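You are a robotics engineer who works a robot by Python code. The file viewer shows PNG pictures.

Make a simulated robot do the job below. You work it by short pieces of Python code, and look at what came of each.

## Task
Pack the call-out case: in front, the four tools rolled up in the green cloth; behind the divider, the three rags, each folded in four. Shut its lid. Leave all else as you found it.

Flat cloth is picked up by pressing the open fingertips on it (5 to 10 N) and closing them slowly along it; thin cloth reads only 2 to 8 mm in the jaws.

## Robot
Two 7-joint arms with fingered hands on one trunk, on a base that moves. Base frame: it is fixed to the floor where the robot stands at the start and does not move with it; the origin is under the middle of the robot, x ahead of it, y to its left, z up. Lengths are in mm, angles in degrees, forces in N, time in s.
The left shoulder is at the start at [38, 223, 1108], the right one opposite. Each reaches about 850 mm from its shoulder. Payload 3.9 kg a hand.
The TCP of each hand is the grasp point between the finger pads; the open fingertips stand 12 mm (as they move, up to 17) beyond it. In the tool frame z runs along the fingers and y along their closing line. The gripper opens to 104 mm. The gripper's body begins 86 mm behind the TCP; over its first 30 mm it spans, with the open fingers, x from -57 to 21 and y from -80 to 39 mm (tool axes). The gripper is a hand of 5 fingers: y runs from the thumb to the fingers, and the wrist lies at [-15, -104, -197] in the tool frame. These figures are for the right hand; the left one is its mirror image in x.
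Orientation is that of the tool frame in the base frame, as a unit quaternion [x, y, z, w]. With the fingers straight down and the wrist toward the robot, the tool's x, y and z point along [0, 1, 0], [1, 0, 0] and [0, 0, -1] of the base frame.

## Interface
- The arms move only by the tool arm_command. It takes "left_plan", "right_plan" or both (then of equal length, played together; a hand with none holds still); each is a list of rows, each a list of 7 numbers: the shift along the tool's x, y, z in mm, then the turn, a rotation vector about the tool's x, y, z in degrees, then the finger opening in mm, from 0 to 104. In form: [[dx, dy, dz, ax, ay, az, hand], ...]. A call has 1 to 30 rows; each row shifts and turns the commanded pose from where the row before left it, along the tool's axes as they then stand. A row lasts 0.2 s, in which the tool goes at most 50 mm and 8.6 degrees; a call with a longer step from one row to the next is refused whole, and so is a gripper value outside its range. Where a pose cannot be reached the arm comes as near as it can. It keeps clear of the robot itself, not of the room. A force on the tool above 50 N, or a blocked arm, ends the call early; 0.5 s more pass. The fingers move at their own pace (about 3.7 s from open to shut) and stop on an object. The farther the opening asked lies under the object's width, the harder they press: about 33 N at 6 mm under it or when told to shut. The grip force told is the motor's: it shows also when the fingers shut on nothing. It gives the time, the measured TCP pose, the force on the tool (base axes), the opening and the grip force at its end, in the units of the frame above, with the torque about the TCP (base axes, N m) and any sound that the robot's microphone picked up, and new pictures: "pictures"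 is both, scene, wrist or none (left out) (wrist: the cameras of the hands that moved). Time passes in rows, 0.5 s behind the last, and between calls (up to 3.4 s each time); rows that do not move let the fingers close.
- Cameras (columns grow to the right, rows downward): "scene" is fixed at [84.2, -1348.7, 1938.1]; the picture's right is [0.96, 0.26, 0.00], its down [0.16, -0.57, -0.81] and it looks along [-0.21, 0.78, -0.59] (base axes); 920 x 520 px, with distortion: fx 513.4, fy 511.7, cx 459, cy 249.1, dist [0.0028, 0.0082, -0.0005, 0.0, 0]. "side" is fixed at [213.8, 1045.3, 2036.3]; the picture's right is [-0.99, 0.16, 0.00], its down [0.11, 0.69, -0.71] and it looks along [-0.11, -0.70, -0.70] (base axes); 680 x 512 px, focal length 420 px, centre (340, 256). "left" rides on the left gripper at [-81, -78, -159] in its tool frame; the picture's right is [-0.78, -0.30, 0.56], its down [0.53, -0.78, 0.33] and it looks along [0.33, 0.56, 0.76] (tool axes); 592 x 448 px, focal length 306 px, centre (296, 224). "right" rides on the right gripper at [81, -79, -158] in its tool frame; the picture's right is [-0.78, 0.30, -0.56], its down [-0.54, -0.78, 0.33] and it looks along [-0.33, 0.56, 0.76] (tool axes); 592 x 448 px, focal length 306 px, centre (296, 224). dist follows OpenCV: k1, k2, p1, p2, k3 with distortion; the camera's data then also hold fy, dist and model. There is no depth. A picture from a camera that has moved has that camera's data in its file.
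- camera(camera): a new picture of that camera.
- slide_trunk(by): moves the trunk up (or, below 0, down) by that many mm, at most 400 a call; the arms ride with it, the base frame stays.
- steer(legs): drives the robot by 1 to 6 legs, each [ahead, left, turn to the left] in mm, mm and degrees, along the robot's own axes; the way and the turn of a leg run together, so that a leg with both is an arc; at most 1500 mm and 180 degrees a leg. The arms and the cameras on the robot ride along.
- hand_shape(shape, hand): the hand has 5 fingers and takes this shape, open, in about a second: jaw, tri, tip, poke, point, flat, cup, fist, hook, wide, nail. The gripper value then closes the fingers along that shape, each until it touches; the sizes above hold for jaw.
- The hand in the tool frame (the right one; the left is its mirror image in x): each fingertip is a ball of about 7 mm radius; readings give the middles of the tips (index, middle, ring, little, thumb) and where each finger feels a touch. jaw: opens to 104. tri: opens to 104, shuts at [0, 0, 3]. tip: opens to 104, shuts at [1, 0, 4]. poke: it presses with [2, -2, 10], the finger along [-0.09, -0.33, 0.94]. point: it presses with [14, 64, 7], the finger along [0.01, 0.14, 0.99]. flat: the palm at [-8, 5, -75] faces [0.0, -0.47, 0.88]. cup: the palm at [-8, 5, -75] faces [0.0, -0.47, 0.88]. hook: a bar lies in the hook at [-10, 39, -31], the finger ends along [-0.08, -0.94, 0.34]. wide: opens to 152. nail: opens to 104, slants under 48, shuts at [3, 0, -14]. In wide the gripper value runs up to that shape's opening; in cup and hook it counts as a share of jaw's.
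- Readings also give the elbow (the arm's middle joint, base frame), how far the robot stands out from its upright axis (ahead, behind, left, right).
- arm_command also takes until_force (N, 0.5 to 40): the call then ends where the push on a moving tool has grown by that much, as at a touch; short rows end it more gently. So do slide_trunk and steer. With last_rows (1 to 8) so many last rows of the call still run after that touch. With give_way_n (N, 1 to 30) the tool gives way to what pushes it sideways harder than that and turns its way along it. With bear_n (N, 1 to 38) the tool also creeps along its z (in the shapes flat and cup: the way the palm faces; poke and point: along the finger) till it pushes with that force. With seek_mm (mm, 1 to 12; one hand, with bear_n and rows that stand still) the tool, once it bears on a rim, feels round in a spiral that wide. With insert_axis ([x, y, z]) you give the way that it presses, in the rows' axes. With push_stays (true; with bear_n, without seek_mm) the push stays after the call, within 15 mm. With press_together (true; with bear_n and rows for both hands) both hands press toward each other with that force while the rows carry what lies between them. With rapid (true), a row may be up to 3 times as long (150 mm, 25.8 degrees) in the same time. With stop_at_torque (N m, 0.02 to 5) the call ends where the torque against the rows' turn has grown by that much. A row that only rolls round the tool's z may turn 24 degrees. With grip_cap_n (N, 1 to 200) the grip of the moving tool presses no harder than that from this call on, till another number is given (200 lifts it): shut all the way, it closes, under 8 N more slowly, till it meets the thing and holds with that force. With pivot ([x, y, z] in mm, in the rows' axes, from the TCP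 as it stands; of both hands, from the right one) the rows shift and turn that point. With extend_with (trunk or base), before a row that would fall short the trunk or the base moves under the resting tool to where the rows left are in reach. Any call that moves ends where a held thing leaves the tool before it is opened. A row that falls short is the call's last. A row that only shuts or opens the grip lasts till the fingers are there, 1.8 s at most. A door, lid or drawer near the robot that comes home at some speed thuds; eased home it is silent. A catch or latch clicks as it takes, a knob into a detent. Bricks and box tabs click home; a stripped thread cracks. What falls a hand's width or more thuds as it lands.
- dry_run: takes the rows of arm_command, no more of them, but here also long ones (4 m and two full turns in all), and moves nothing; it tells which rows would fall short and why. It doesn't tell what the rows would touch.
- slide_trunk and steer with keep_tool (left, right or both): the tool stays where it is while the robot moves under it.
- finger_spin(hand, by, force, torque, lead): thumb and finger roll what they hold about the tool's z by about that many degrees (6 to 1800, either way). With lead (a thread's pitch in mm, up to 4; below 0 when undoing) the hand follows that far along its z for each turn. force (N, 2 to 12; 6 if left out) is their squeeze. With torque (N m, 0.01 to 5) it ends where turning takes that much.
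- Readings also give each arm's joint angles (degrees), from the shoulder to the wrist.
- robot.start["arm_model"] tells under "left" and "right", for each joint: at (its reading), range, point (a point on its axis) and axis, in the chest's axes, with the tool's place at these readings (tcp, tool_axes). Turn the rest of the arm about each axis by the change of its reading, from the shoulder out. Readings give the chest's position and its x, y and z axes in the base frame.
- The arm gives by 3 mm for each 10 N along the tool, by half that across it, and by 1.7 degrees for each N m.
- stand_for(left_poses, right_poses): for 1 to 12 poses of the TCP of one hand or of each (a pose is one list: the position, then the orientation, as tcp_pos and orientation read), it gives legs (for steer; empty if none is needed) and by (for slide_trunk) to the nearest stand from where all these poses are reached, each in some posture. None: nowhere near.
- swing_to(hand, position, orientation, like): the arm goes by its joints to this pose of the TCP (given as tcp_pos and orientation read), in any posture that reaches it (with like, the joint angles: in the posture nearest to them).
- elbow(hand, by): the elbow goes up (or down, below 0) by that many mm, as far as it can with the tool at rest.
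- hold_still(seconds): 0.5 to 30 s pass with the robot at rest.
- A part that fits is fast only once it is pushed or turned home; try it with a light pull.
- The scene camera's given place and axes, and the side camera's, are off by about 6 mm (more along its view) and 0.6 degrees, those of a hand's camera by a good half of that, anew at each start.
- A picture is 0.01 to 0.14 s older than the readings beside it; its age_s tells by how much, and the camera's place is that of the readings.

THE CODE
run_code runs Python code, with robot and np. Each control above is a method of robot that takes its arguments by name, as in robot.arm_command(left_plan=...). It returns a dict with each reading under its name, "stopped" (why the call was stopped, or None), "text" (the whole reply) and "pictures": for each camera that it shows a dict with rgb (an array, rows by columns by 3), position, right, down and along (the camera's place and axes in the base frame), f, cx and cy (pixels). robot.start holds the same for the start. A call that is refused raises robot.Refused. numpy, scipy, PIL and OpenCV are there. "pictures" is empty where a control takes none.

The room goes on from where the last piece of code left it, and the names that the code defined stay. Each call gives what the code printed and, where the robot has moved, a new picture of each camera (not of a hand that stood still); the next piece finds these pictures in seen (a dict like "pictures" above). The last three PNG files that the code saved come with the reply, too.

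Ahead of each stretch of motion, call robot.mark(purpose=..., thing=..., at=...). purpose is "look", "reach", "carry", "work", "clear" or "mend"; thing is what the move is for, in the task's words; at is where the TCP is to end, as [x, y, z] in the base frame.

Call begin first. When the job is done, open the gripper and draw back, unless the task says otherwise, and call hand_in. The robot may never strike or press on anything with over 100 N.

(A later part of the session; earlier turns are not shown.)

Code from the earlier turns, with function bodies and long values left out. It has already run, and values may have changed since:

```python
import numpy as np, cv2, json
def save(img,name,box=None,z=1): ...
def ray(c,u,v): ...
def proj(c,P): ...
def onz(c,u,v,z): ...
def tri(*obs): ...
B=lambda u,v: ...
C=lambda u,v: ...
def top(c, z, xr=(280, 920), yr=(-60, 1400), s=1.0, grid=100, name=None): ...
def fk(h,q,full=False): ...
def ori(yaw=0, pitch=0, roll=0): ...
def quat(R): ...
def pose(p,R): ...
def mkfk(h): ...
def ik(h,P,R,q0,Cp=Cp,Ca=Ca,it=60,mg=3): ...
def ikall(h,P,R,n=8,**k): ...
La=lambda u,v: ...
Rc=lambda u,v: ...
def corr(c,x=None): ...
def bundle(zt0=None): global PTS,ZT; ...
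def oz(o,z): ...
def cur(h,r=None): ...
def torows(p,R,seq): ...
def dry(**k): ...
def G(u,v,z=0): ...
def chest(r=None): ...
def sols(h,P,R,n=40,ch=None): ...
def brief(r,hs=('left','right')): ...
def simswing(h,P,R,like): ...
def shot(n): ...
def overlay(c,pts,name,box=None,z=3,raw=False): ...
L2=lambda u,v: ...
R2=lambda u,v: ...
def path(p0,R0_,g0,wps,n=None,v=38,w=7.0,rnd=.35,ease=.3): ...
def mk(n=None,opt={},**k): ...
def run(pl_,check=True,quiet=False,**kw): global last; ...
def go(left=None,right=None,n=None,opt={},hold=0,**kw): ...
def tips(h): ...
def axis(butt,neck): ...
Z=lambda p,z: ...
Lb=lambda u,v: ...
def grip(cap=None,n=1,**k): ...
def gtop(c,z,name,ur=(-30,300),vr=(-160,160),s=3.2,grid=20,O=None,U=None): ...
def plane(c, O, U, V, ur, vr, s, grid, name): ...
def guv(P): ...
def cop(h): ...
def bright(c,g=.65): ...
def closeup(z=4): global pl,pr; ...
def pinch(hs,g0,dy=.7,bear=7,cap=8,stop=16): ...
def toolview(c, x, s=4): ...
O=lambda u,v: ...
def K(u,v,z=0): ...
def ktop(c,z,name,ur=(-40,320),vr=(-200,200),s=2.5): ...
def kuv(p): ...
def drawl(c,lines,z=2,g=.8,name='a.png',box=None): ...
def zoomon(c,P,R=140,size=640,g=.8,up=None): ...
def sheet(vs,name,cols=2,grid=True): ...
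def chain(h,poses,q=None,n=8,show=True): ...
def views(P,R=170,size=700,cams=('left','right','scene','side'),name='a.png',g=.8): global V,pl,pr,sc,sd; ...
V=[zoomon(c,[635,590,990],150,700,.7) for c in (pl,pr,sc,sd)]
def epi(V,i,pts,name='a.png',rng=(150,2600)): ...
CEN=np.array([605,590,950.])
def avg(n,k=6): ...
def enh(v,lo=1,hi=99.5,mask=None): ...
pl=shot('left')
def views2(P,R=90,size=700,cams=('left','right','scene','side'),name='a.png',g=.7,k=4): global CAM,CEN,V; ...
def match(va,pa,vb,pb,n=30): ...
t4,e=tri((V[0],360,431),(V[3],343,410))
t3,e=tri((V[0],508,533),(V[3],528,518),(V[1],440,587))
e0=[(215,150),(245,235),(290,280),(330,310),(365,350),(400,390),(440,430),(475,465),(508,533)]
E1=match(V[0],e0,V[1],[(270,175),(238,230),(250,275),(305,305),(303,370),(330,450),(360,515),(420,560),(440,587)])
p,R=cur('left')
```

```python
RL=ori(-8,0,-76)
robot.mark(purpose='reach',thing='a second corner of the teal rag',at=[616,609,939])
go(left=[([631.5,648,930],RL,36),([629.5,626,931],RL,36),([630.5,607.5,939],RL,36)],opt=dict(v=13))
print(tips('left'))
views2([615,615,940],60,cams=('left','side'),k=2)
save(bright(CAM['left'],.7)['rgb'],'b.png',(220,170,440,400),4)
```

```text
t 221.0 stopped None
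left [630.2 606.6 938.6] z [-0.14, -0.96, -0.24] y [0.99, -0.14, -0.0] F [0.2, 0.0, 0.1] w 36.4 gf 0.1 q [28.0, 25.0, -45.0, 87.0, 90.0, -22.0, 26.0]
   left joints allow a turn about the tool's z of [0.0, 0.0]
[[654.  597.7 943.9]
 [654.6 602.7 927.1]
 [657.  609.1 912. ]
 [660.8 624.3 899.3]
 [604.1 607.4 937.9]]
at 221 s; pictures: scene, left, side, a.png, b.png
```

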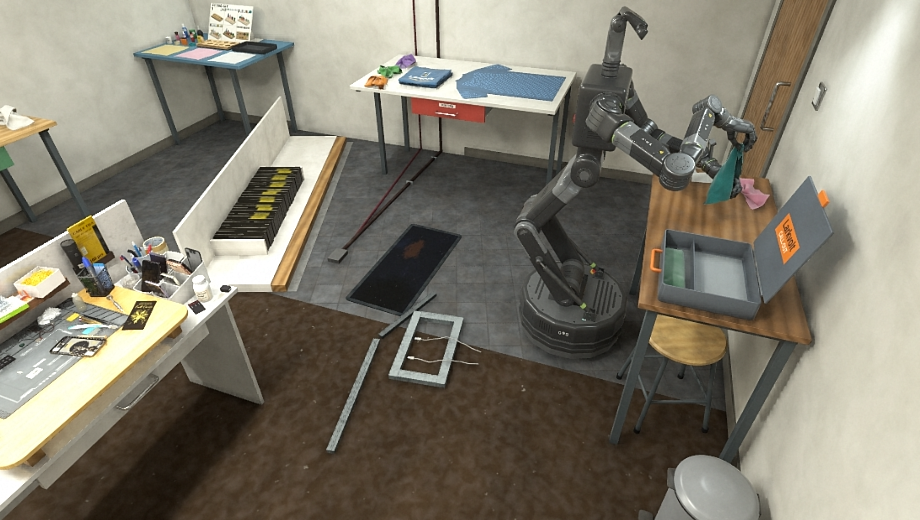

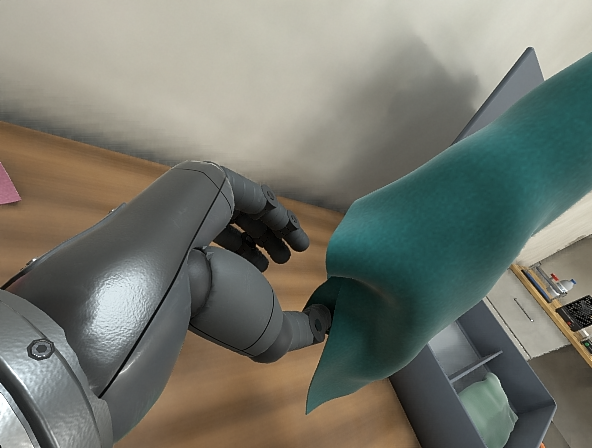

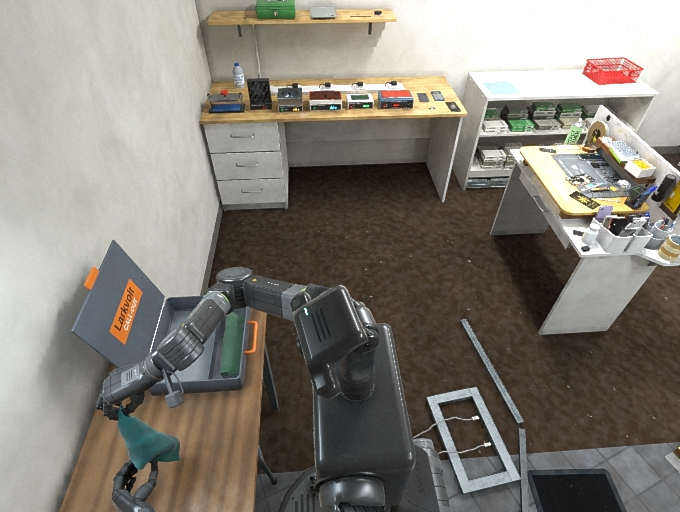

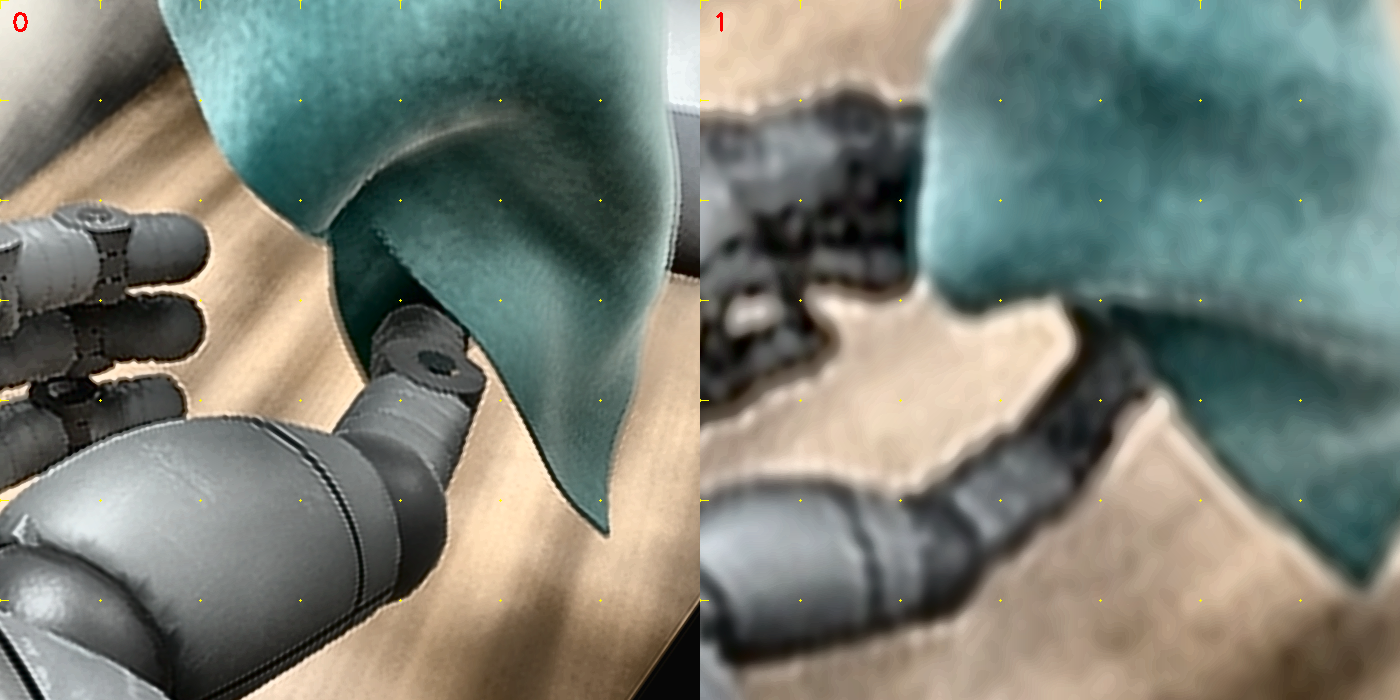

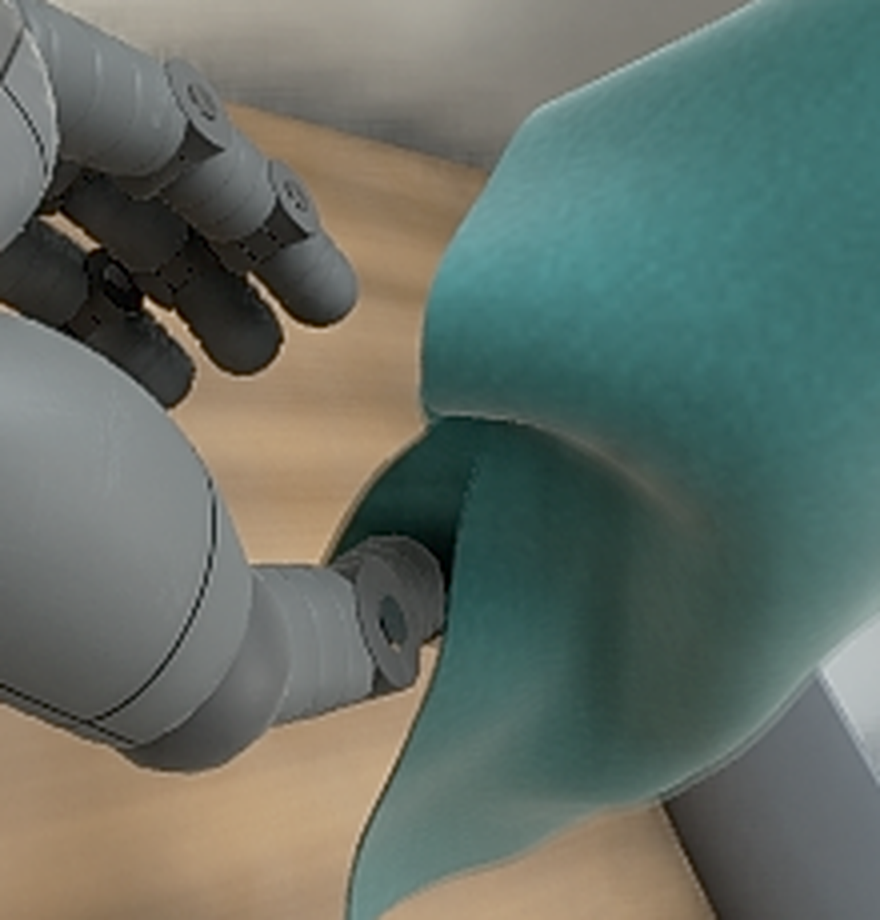

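```python
views2([615,615,940],60,cams=('left','right','side','scene'),k=3)
p,R=cur('left')
for uv in ((332,240),(335,310),(365,380)):
    o,d=ray(V[0],*uv)
    print(uv,[np.round(R.T@(o+d*(x-o[0])/d[0]-p)).tolist() for x in (608,612,616,620)])
```

```text
(332, 240) [[-33.0, -27.0, -44.0], [-28.0, -22.0, -31.0], [-23.0, -16.0, -18.0], [-18.0, -10.0, -6.0]]
(335, 310) [[-23.0, -27.0, -40.0], [-16.0, -22.0, -27.0], [-10.0, -16.0, -14.0], [-4.0, -10.0, -1.0]]
(365, 380) [[-3.0, -25.0, -21.0], [5.0, -19.0, -5.0], [14.0, -13.0, 10.0], [22.0, -8.0, 25.0]]
at 222 s; pictures: a.png
```

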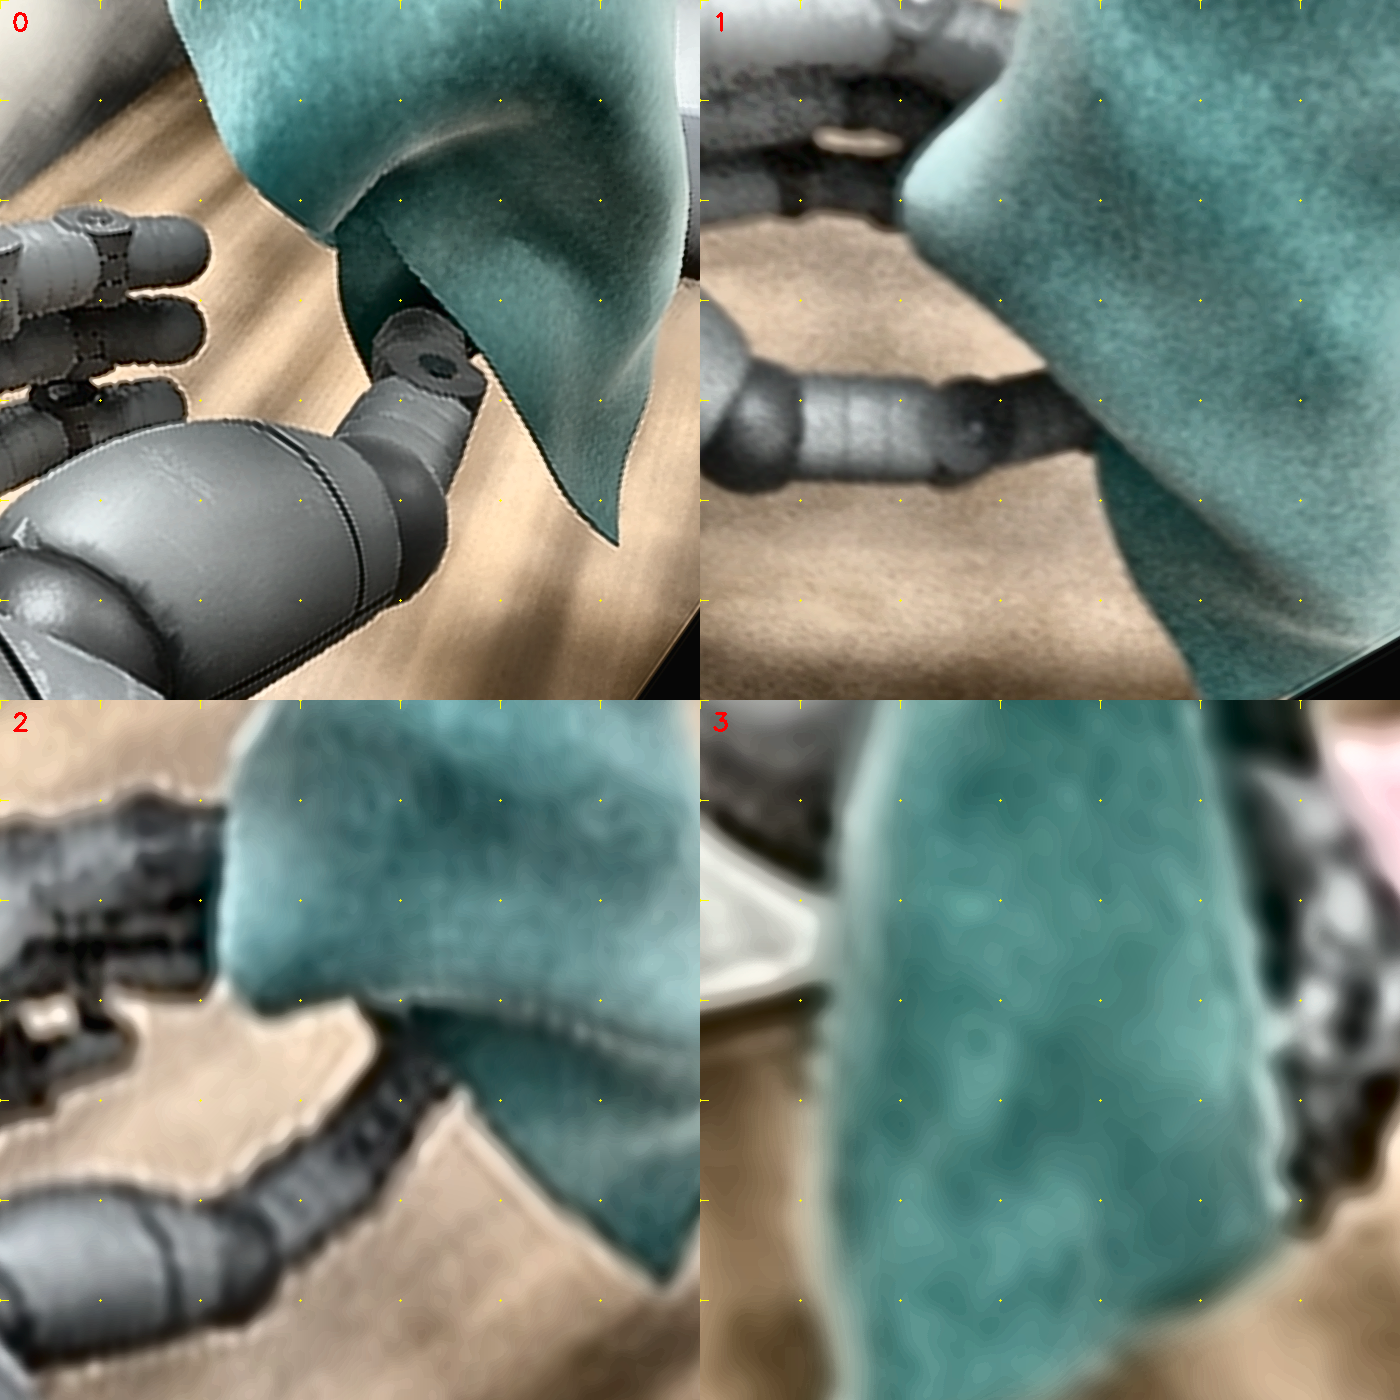

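```python
go(left=[([631,605,934],RL,22,3),([628,598,935],RL,20,3)],opt=dict(ease=0),hold=1)
print(tips('left'))
views2([615,605,935],50,cams=('left','right','side','scene'),k=2)
```

```text
t 224.1 stopped None
left [627.8 598.3 934. ] z [-0.14, -0.96, -0.24] y [0.99, -0.14, -0.0] F [-0.1, 0.0, 0.3] w 20.0 gf 0.0 q [28.0, 24.0, -47.0, 86.0, 90.0, -20.0, 26.0]
   left joints allow a turn about the tool's z of [0.0, 0.0]
[[643.9 590.6 938.8]
 [645.  595.2 923. ]
 [644.3 602.4 908. ]
 [647.5 617.5 895.3]
 [611.8 597.  933.4]]
at 224 s; pictures: scene, left, side, a.png
```

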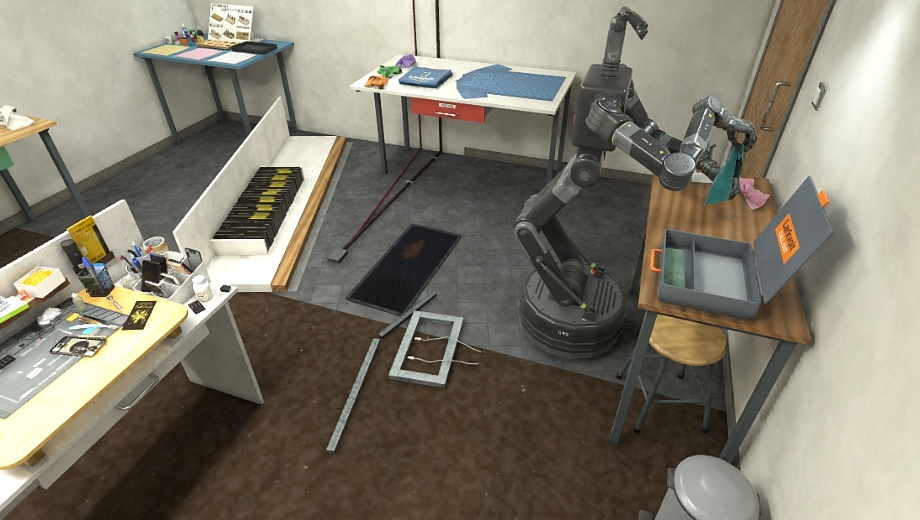

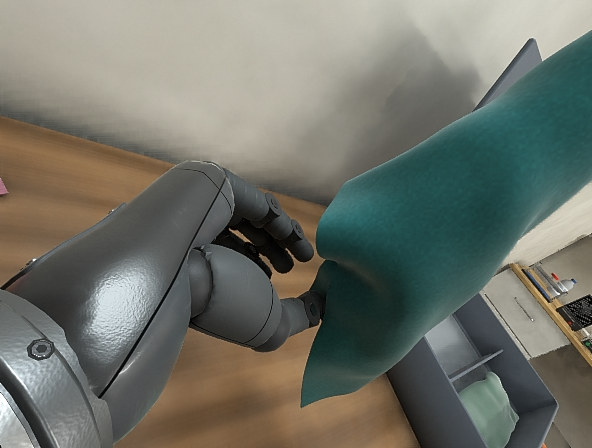

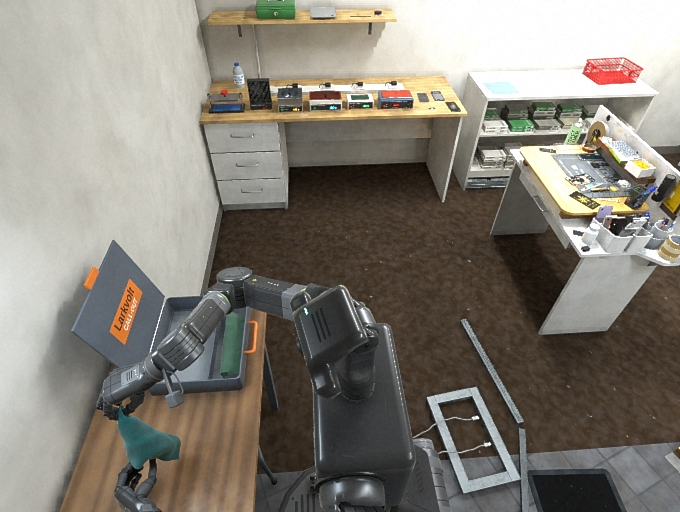

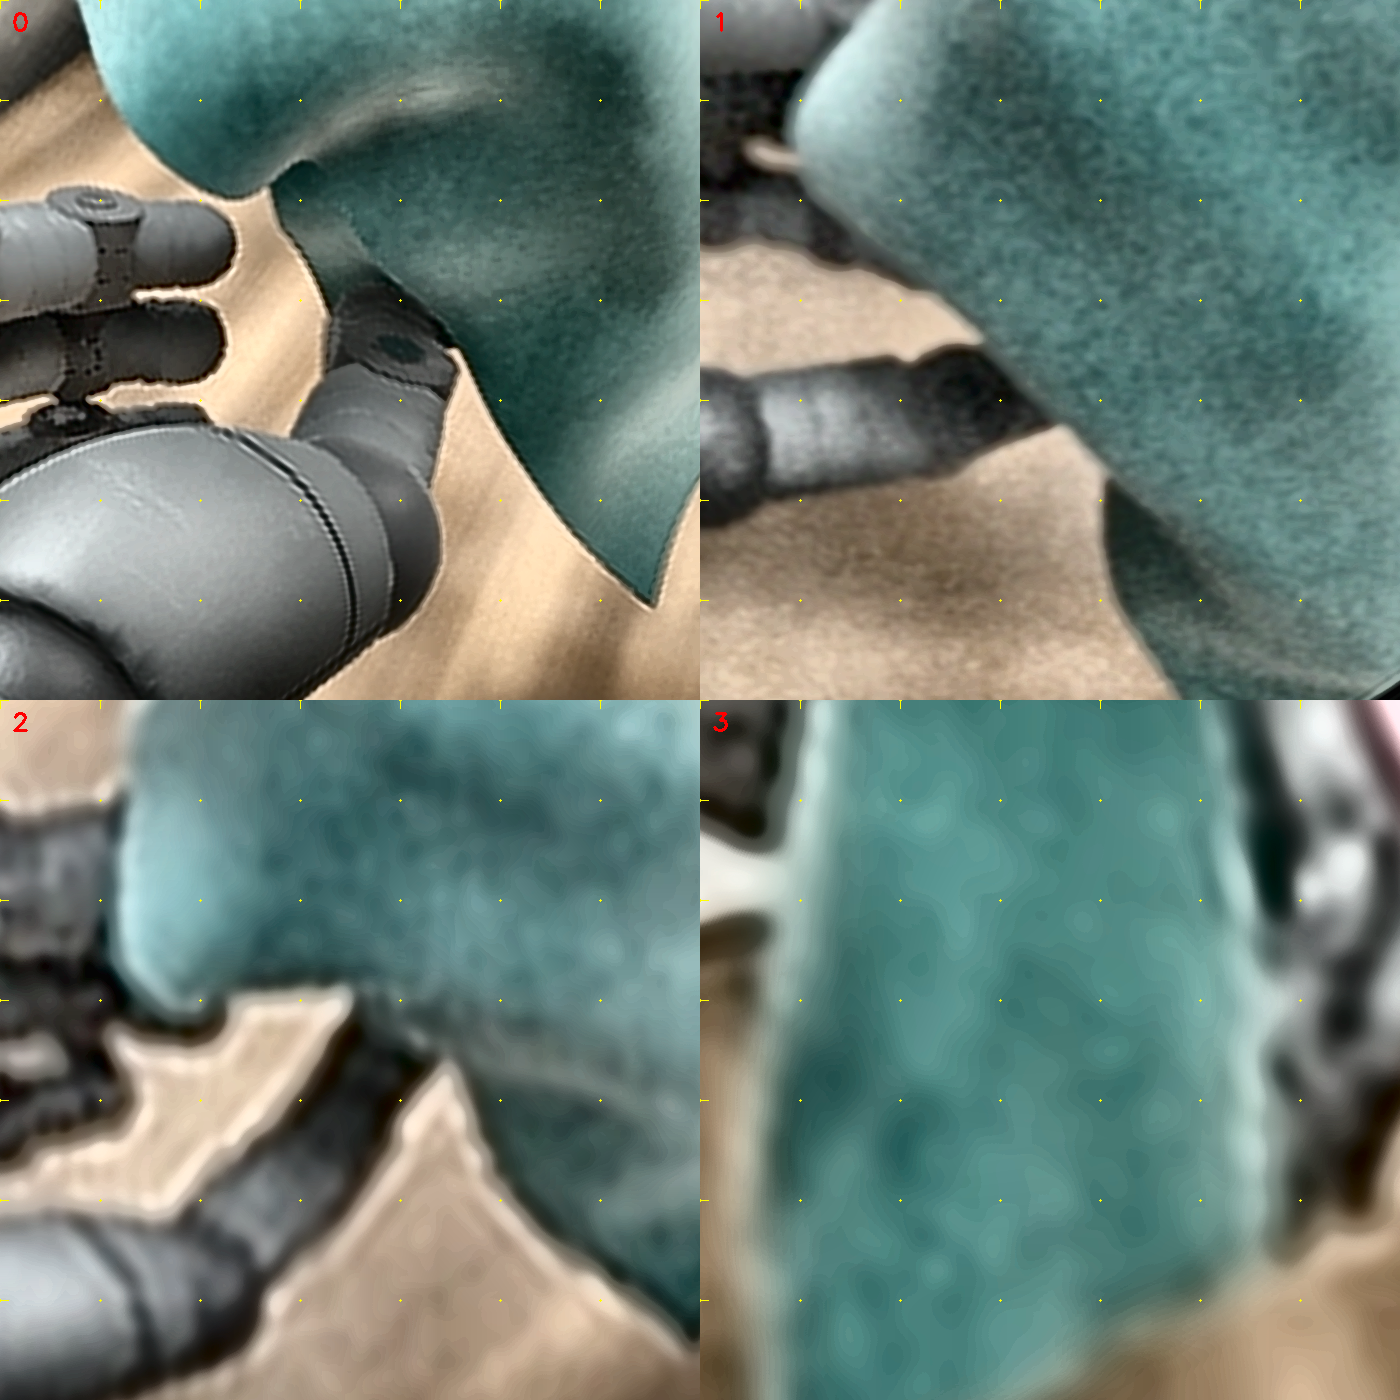

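```python
pl=avg('left',8);W=[zoomon(pl,[615,600,935],28,900,.5)];W.append(enh(W[0]));sheet(W,'a.png')
views2([610,595,960],110,cams=('left','right','side','scene'),k=2,name='b.png')
```

```text
at 224 s; pictures: a.png, b.png
```

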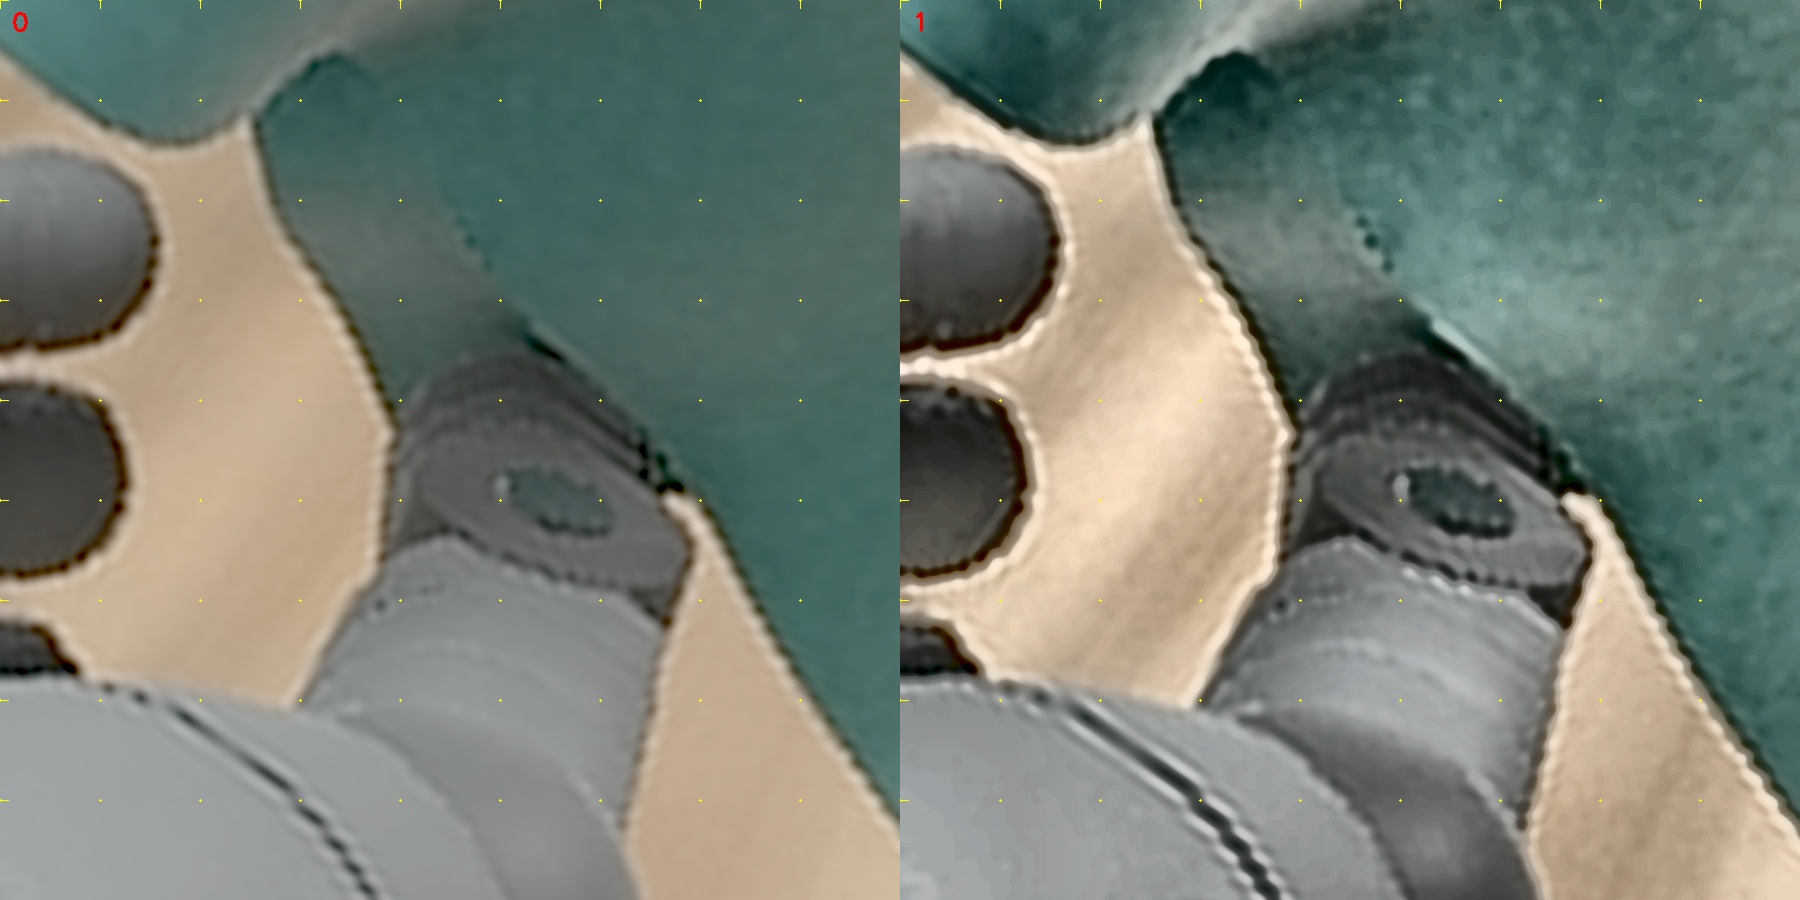

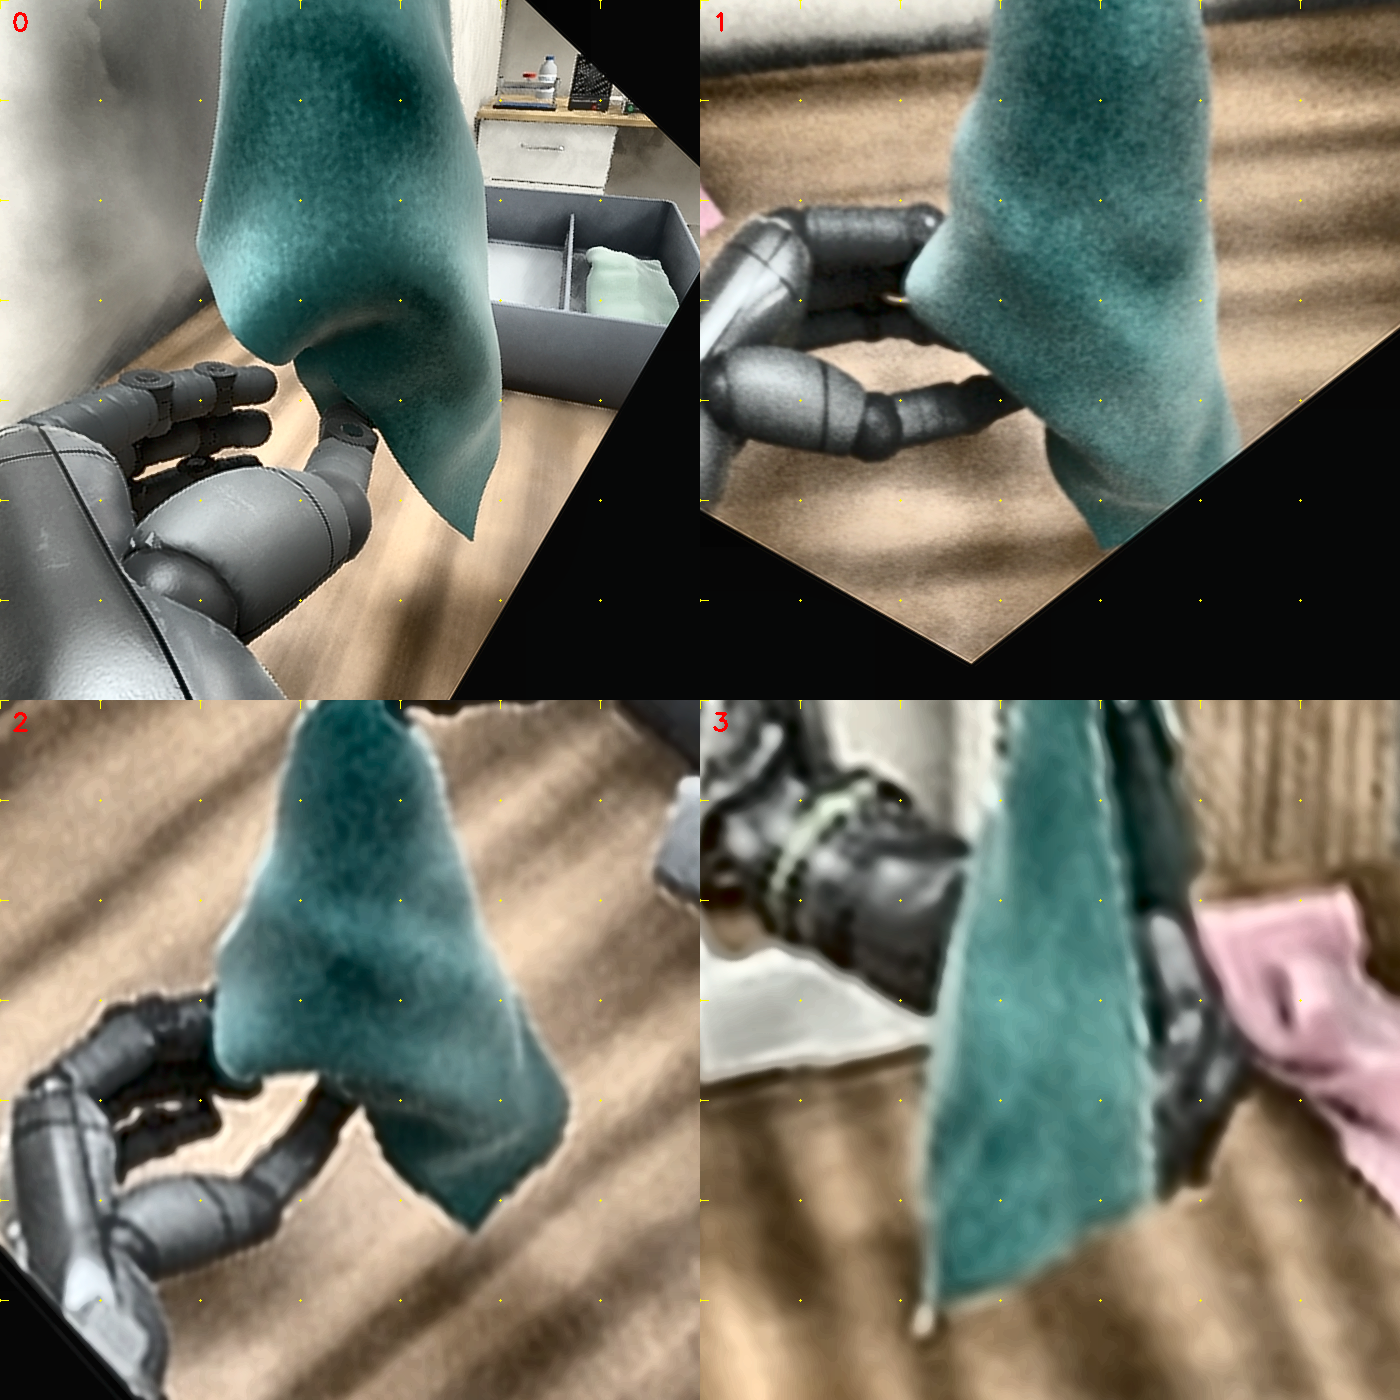

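```python
for rl,yw in ((-100,-8),(-110,-8),(-110,-18)):
    chain('left',[([630,660,935],ori(-8,0,-80)),([590,660,950],ori(yw,0,rl)),([575,590,973],ori(yw,0,rl))])
chain('right',[([620,570,1215],ori(12,25,0))])
print(dry(left=[([630,660,935],ori(-8,0,-80)),([590,660,950],ori(-12,0,-108)),([575,590,973],ori(-12,0,-108))],right=[([620,570,1135],ori(12,20,0)),([620,570,1215],ori(12,20,0)),([620,570,1215],ori(12,20,0))])['text'])
```

```text
left [630. 660. 935.] q [22.0, 27.0, -35.0, 85.0, 107.0, -29.0, 8.0] err 0.3 elbow [ 294. 1024.  974.] wrist [554. 869. 955.]
left [590. 660. 950.] q [9.0, 16.0, -21.0, 84.0, 125.0, -39.0, -9.0] err 0.0 elbow [234. 976. 935.] wrist [513. 864. 901.]
left [575. 590. 973.] q [11.0, 12.0, -29.0, 89.0, 119.0, -29.0, -4.0] err 0.2 elbow [240. 952. 932.] wrist [498. 794. 924.]
left [630. 660. 935.] q [22.0, 27.0, -35.0, 85.0, 107.0, -29.0, 8.0] err 0.3 elbow [ 294. 1024.  974.] wrist [554. 869. 955.]
left [590. 660. 950.] q [8.0, 10.0, -16.0, 77.0, 132.0, -47.0, -15.0] err 0.0 elbow [228. 942. 927.] wrist [512. 853. 868.]
left [575. 590. 973.] q [8.0, 5.0, -22.0, 82.0, 127.0, -38.0, -14.0] err 0.1 elbow [224. 912. 924.] wrist [497. 783. 891.]
left [630. 660. 935.] q [22.0, 27.0, -35.0, 85.0, 107.0, -29.0, 8.0] err 0.3 elbow [ 294. 1024.  974.] wrist [554. 869. 955.]
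left [590. 660. 950.] q [15.0, 12.0, -20.0, 69.0, 133.0, -56.0, -12.0] err 0.0 elbow [266. 953. 939.] wrist [546. 864. 868.]
left [575. 590. 973.] q [15.0, 7.0, -25.0, 75.0, 129.0, -47.0, -10.0] err 0.1 elbow [261. 923. 934.] wrist [531. 794. 891.]
right [ 620.  570. 1215.] q [78.0, 33.0, -55.0, 120.0, 41.0, -87.0, 54.0] err 0.1 elbow [ 387.  264. 1198.] wrist [ 449.  518. 1350.]
every row is in reach
left fingertips at the last pose, as now bent (base frame): [[591.0, 585.0, 980.0], [590.0, 581.0, 964.0], [590.0, 579.0, 947.0], [593.0, 585.0, 929.0], [558.0, 591.0, 974.0]]
right fingertips at the last pose, as now bent (base frame): [[627.0, 577.0, 1216.0], [633.0, 562.0, 1216.0], [630.0, 545.0, 1218.0], [632.0, 529.0, 1229.0], [615.0, 570.0, 1213.0]]
at 224 s; pictures: scene, side
```

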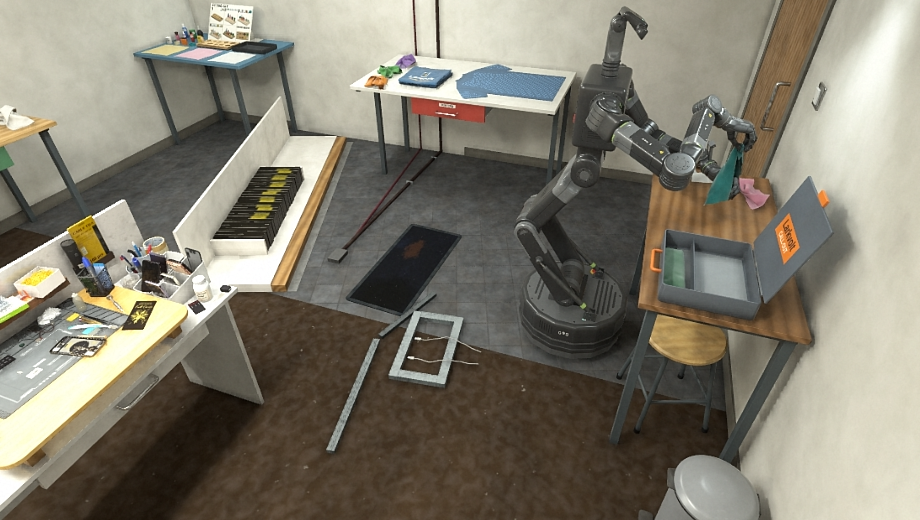

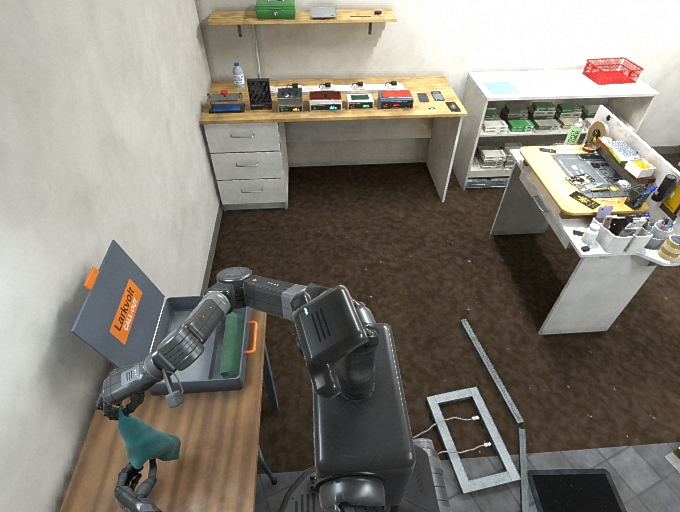

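```python
robot.mark(purpose='mend',thing='a second corner of the teal rag',at=[575,590,978])
RL=ori(-12,0,-110)
go(left=[([625,635,932],ori(-8,0,-84),34),([585,645,962],RL,50)],right=[([620,570,1160],ori(12,20,0),0),([620,570,1220],ori(12,20,0),0)],opt=dict(v=16,w=5,ease=.8),hold=2)
```

```text
t 227.6 stopped None
left [585.3 645.1 962.4] z [-0.19, -0.92, 0.34] y [0.98, -0.2, -0.0] F [0.1, 0.1, 0.5] w 49.6 gf 0.1 q [10.0, 10.0, -18.0, 78.0, 129.0, -47.0, -11.0]
right [ 618.9  570.  1220. ] z [0.33, 0.08, -0.94] y [0.92, 0.2, 0.34] F [-0.4, 0.1, -0.7] w 8.4 gf 8.1 q [81.0, 32.0, -54.0, 117.0, 47.0, -90.0, 52.0]
   left joints allow a turn about the tool's z of [70.0, -150.0]
   left_mean force [0.08, 0.05, 0.51]
   right_mean force [-0.24, 0.44, -0.51]
   right joints allow a turn about the tool's z of [150.0, -210.0]
at 228 s; pictures: scene, right, left, side
```

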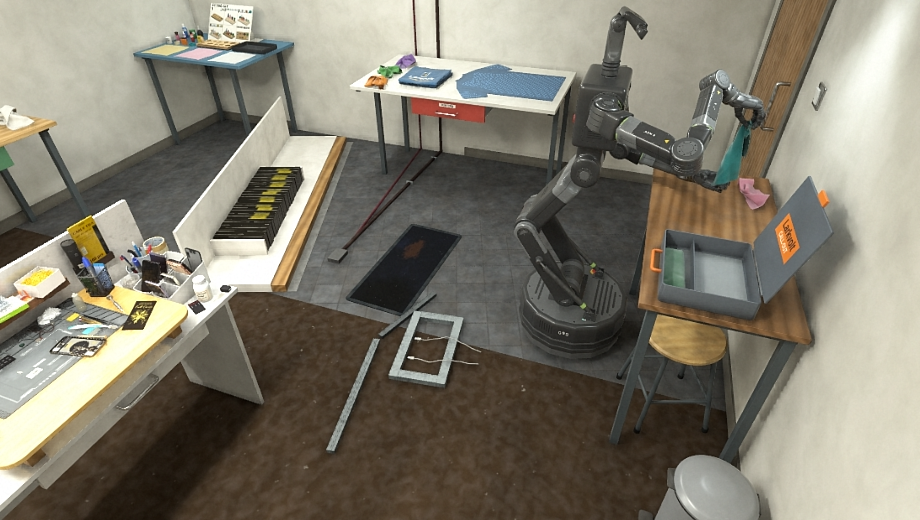

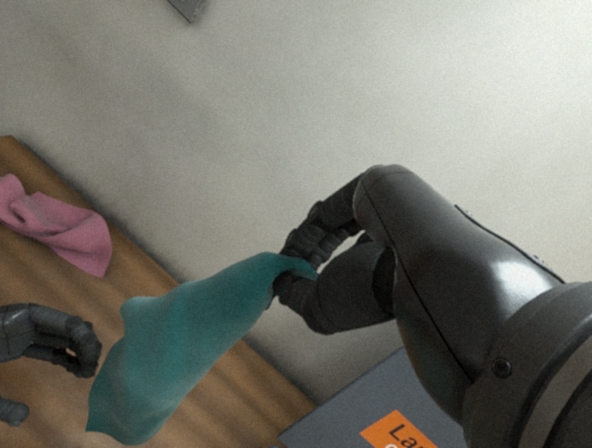

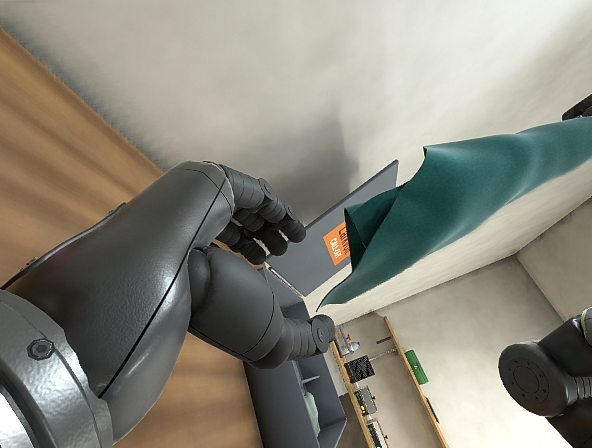

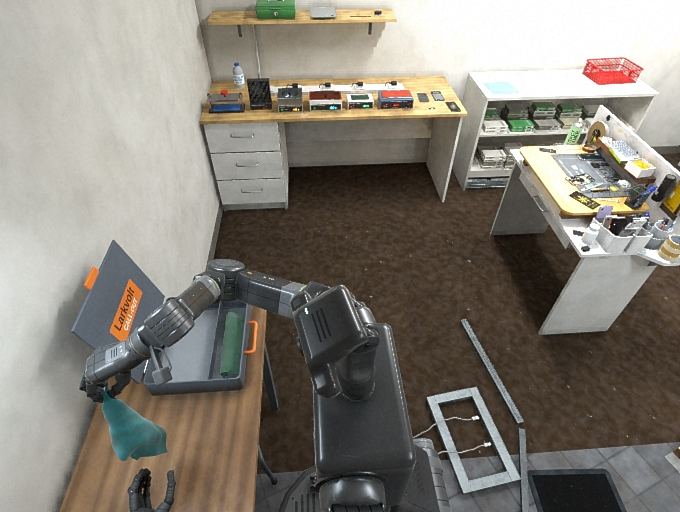

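```python
views2([590,595,985],80,k=2)
```

```text
at 228 s; pictures: a.png
```

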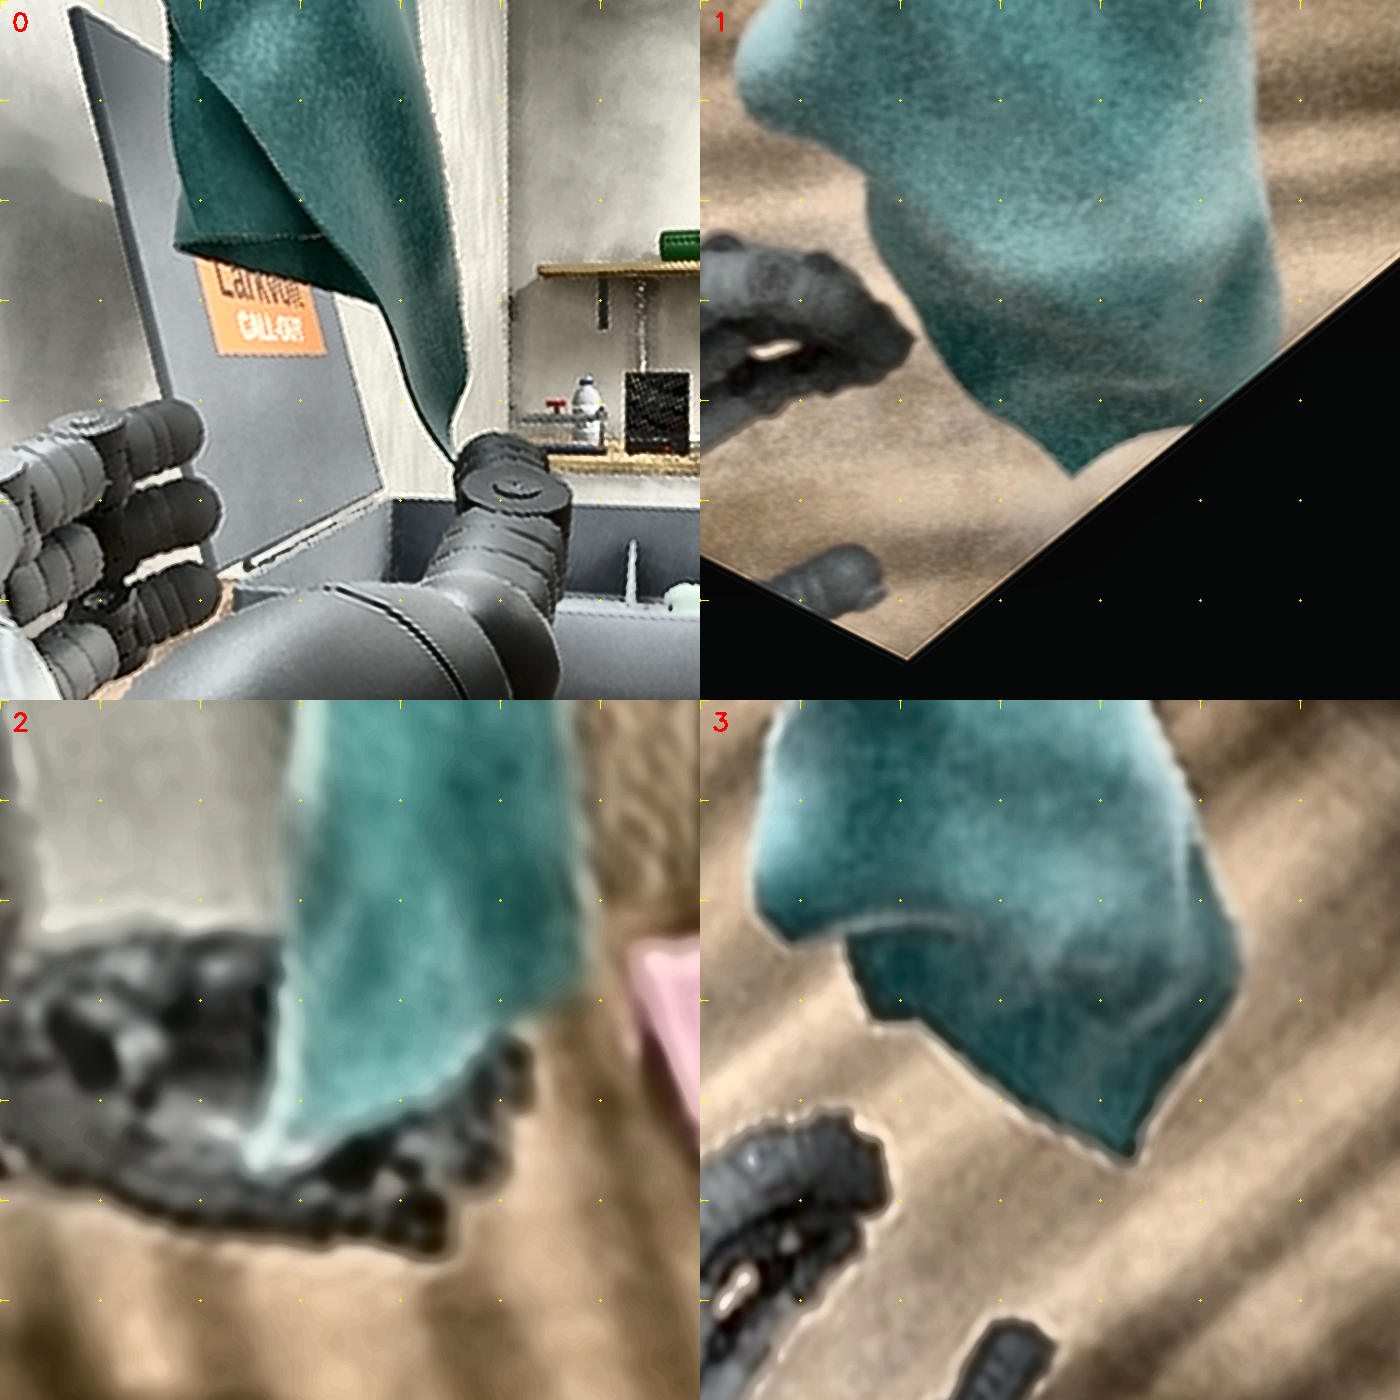

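```python
t3,e=tri((V[0],456,462),(V[1],373,478),(V[3],430,462));print(t3,e)
Ea=match(V[0],[(420,410),(395,345),(375,295)],V[1],[(168,200),(200,290),(260,385),(320,430),(373,478)])
Eb=match(V[3],[(470,395),(505,345),(540,280)],V[1],[(373,478),(420,442),(490,425),(560,380)])
print('t4',tri((V[0],192,243),(V[3],172,318)))
```

```text
[565.7 595.4 959.9] [0.1, 0.2, 0.1]
(420, 410) [573. 603. 972.] [0.0, 0.0] [335. 443.]
(395, 345) [578. 610. 986.] [0.1, 0.1] [299. 414.]
(375, 295) [581. 615. 996.] [0.1, 0.1] [270. 393.]
(470, 395) [577. 566. 938.] [0.0, 0.0] [473. 429.]
(505, 345) [567. 567. 976.] [0.4, 0.4] [490. 425.]
(540, 280) [ 552.  577. 1036.] [0.6, 0.6] [488. 426.]
t4 (array([ 618. ,  623.7, 1007.1]), [0.2, 0.2])
at 228 s; pictures: none, as the robot has not moved
```

```python
robot.mark(purpose='reach',thing='a second corner of the teal rag',at=[572,591,979])
go(left=[([572,591,979],RL,44)],opt=dict(v=16),quiet=True)
grip(cap=8,left=0)
print(tips('left'))
views2([580,590,990],60,k=2)
```

```text
t 232.1 stopped None
left [570.9 590.9 979.2] z [-0.2, -0.92, 0.34] y [0.98, -0.22, 0.0] F [0.1, 0.1, 0.5] w 0.0 gf 8.3 q [10.0, 6.0, -23.0, 81.0, 127.0, -41.0, -10.0]
   left joints allow a turn about the tool's z of [40.0, -160.0]
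   left_mean force [0.13, 0.06, 0.47]
   right_mean force [-0.22, 0.02, -0.69]
[[575.2 587.1 987.4]
 [572.8 582.4 969.1]
 [568.6 581.9 952.9]
 [572.  586.7 935.1]
 [563.1 588.4 981.2]]
at 233 s; pictures: scene, left, side, a.png
```

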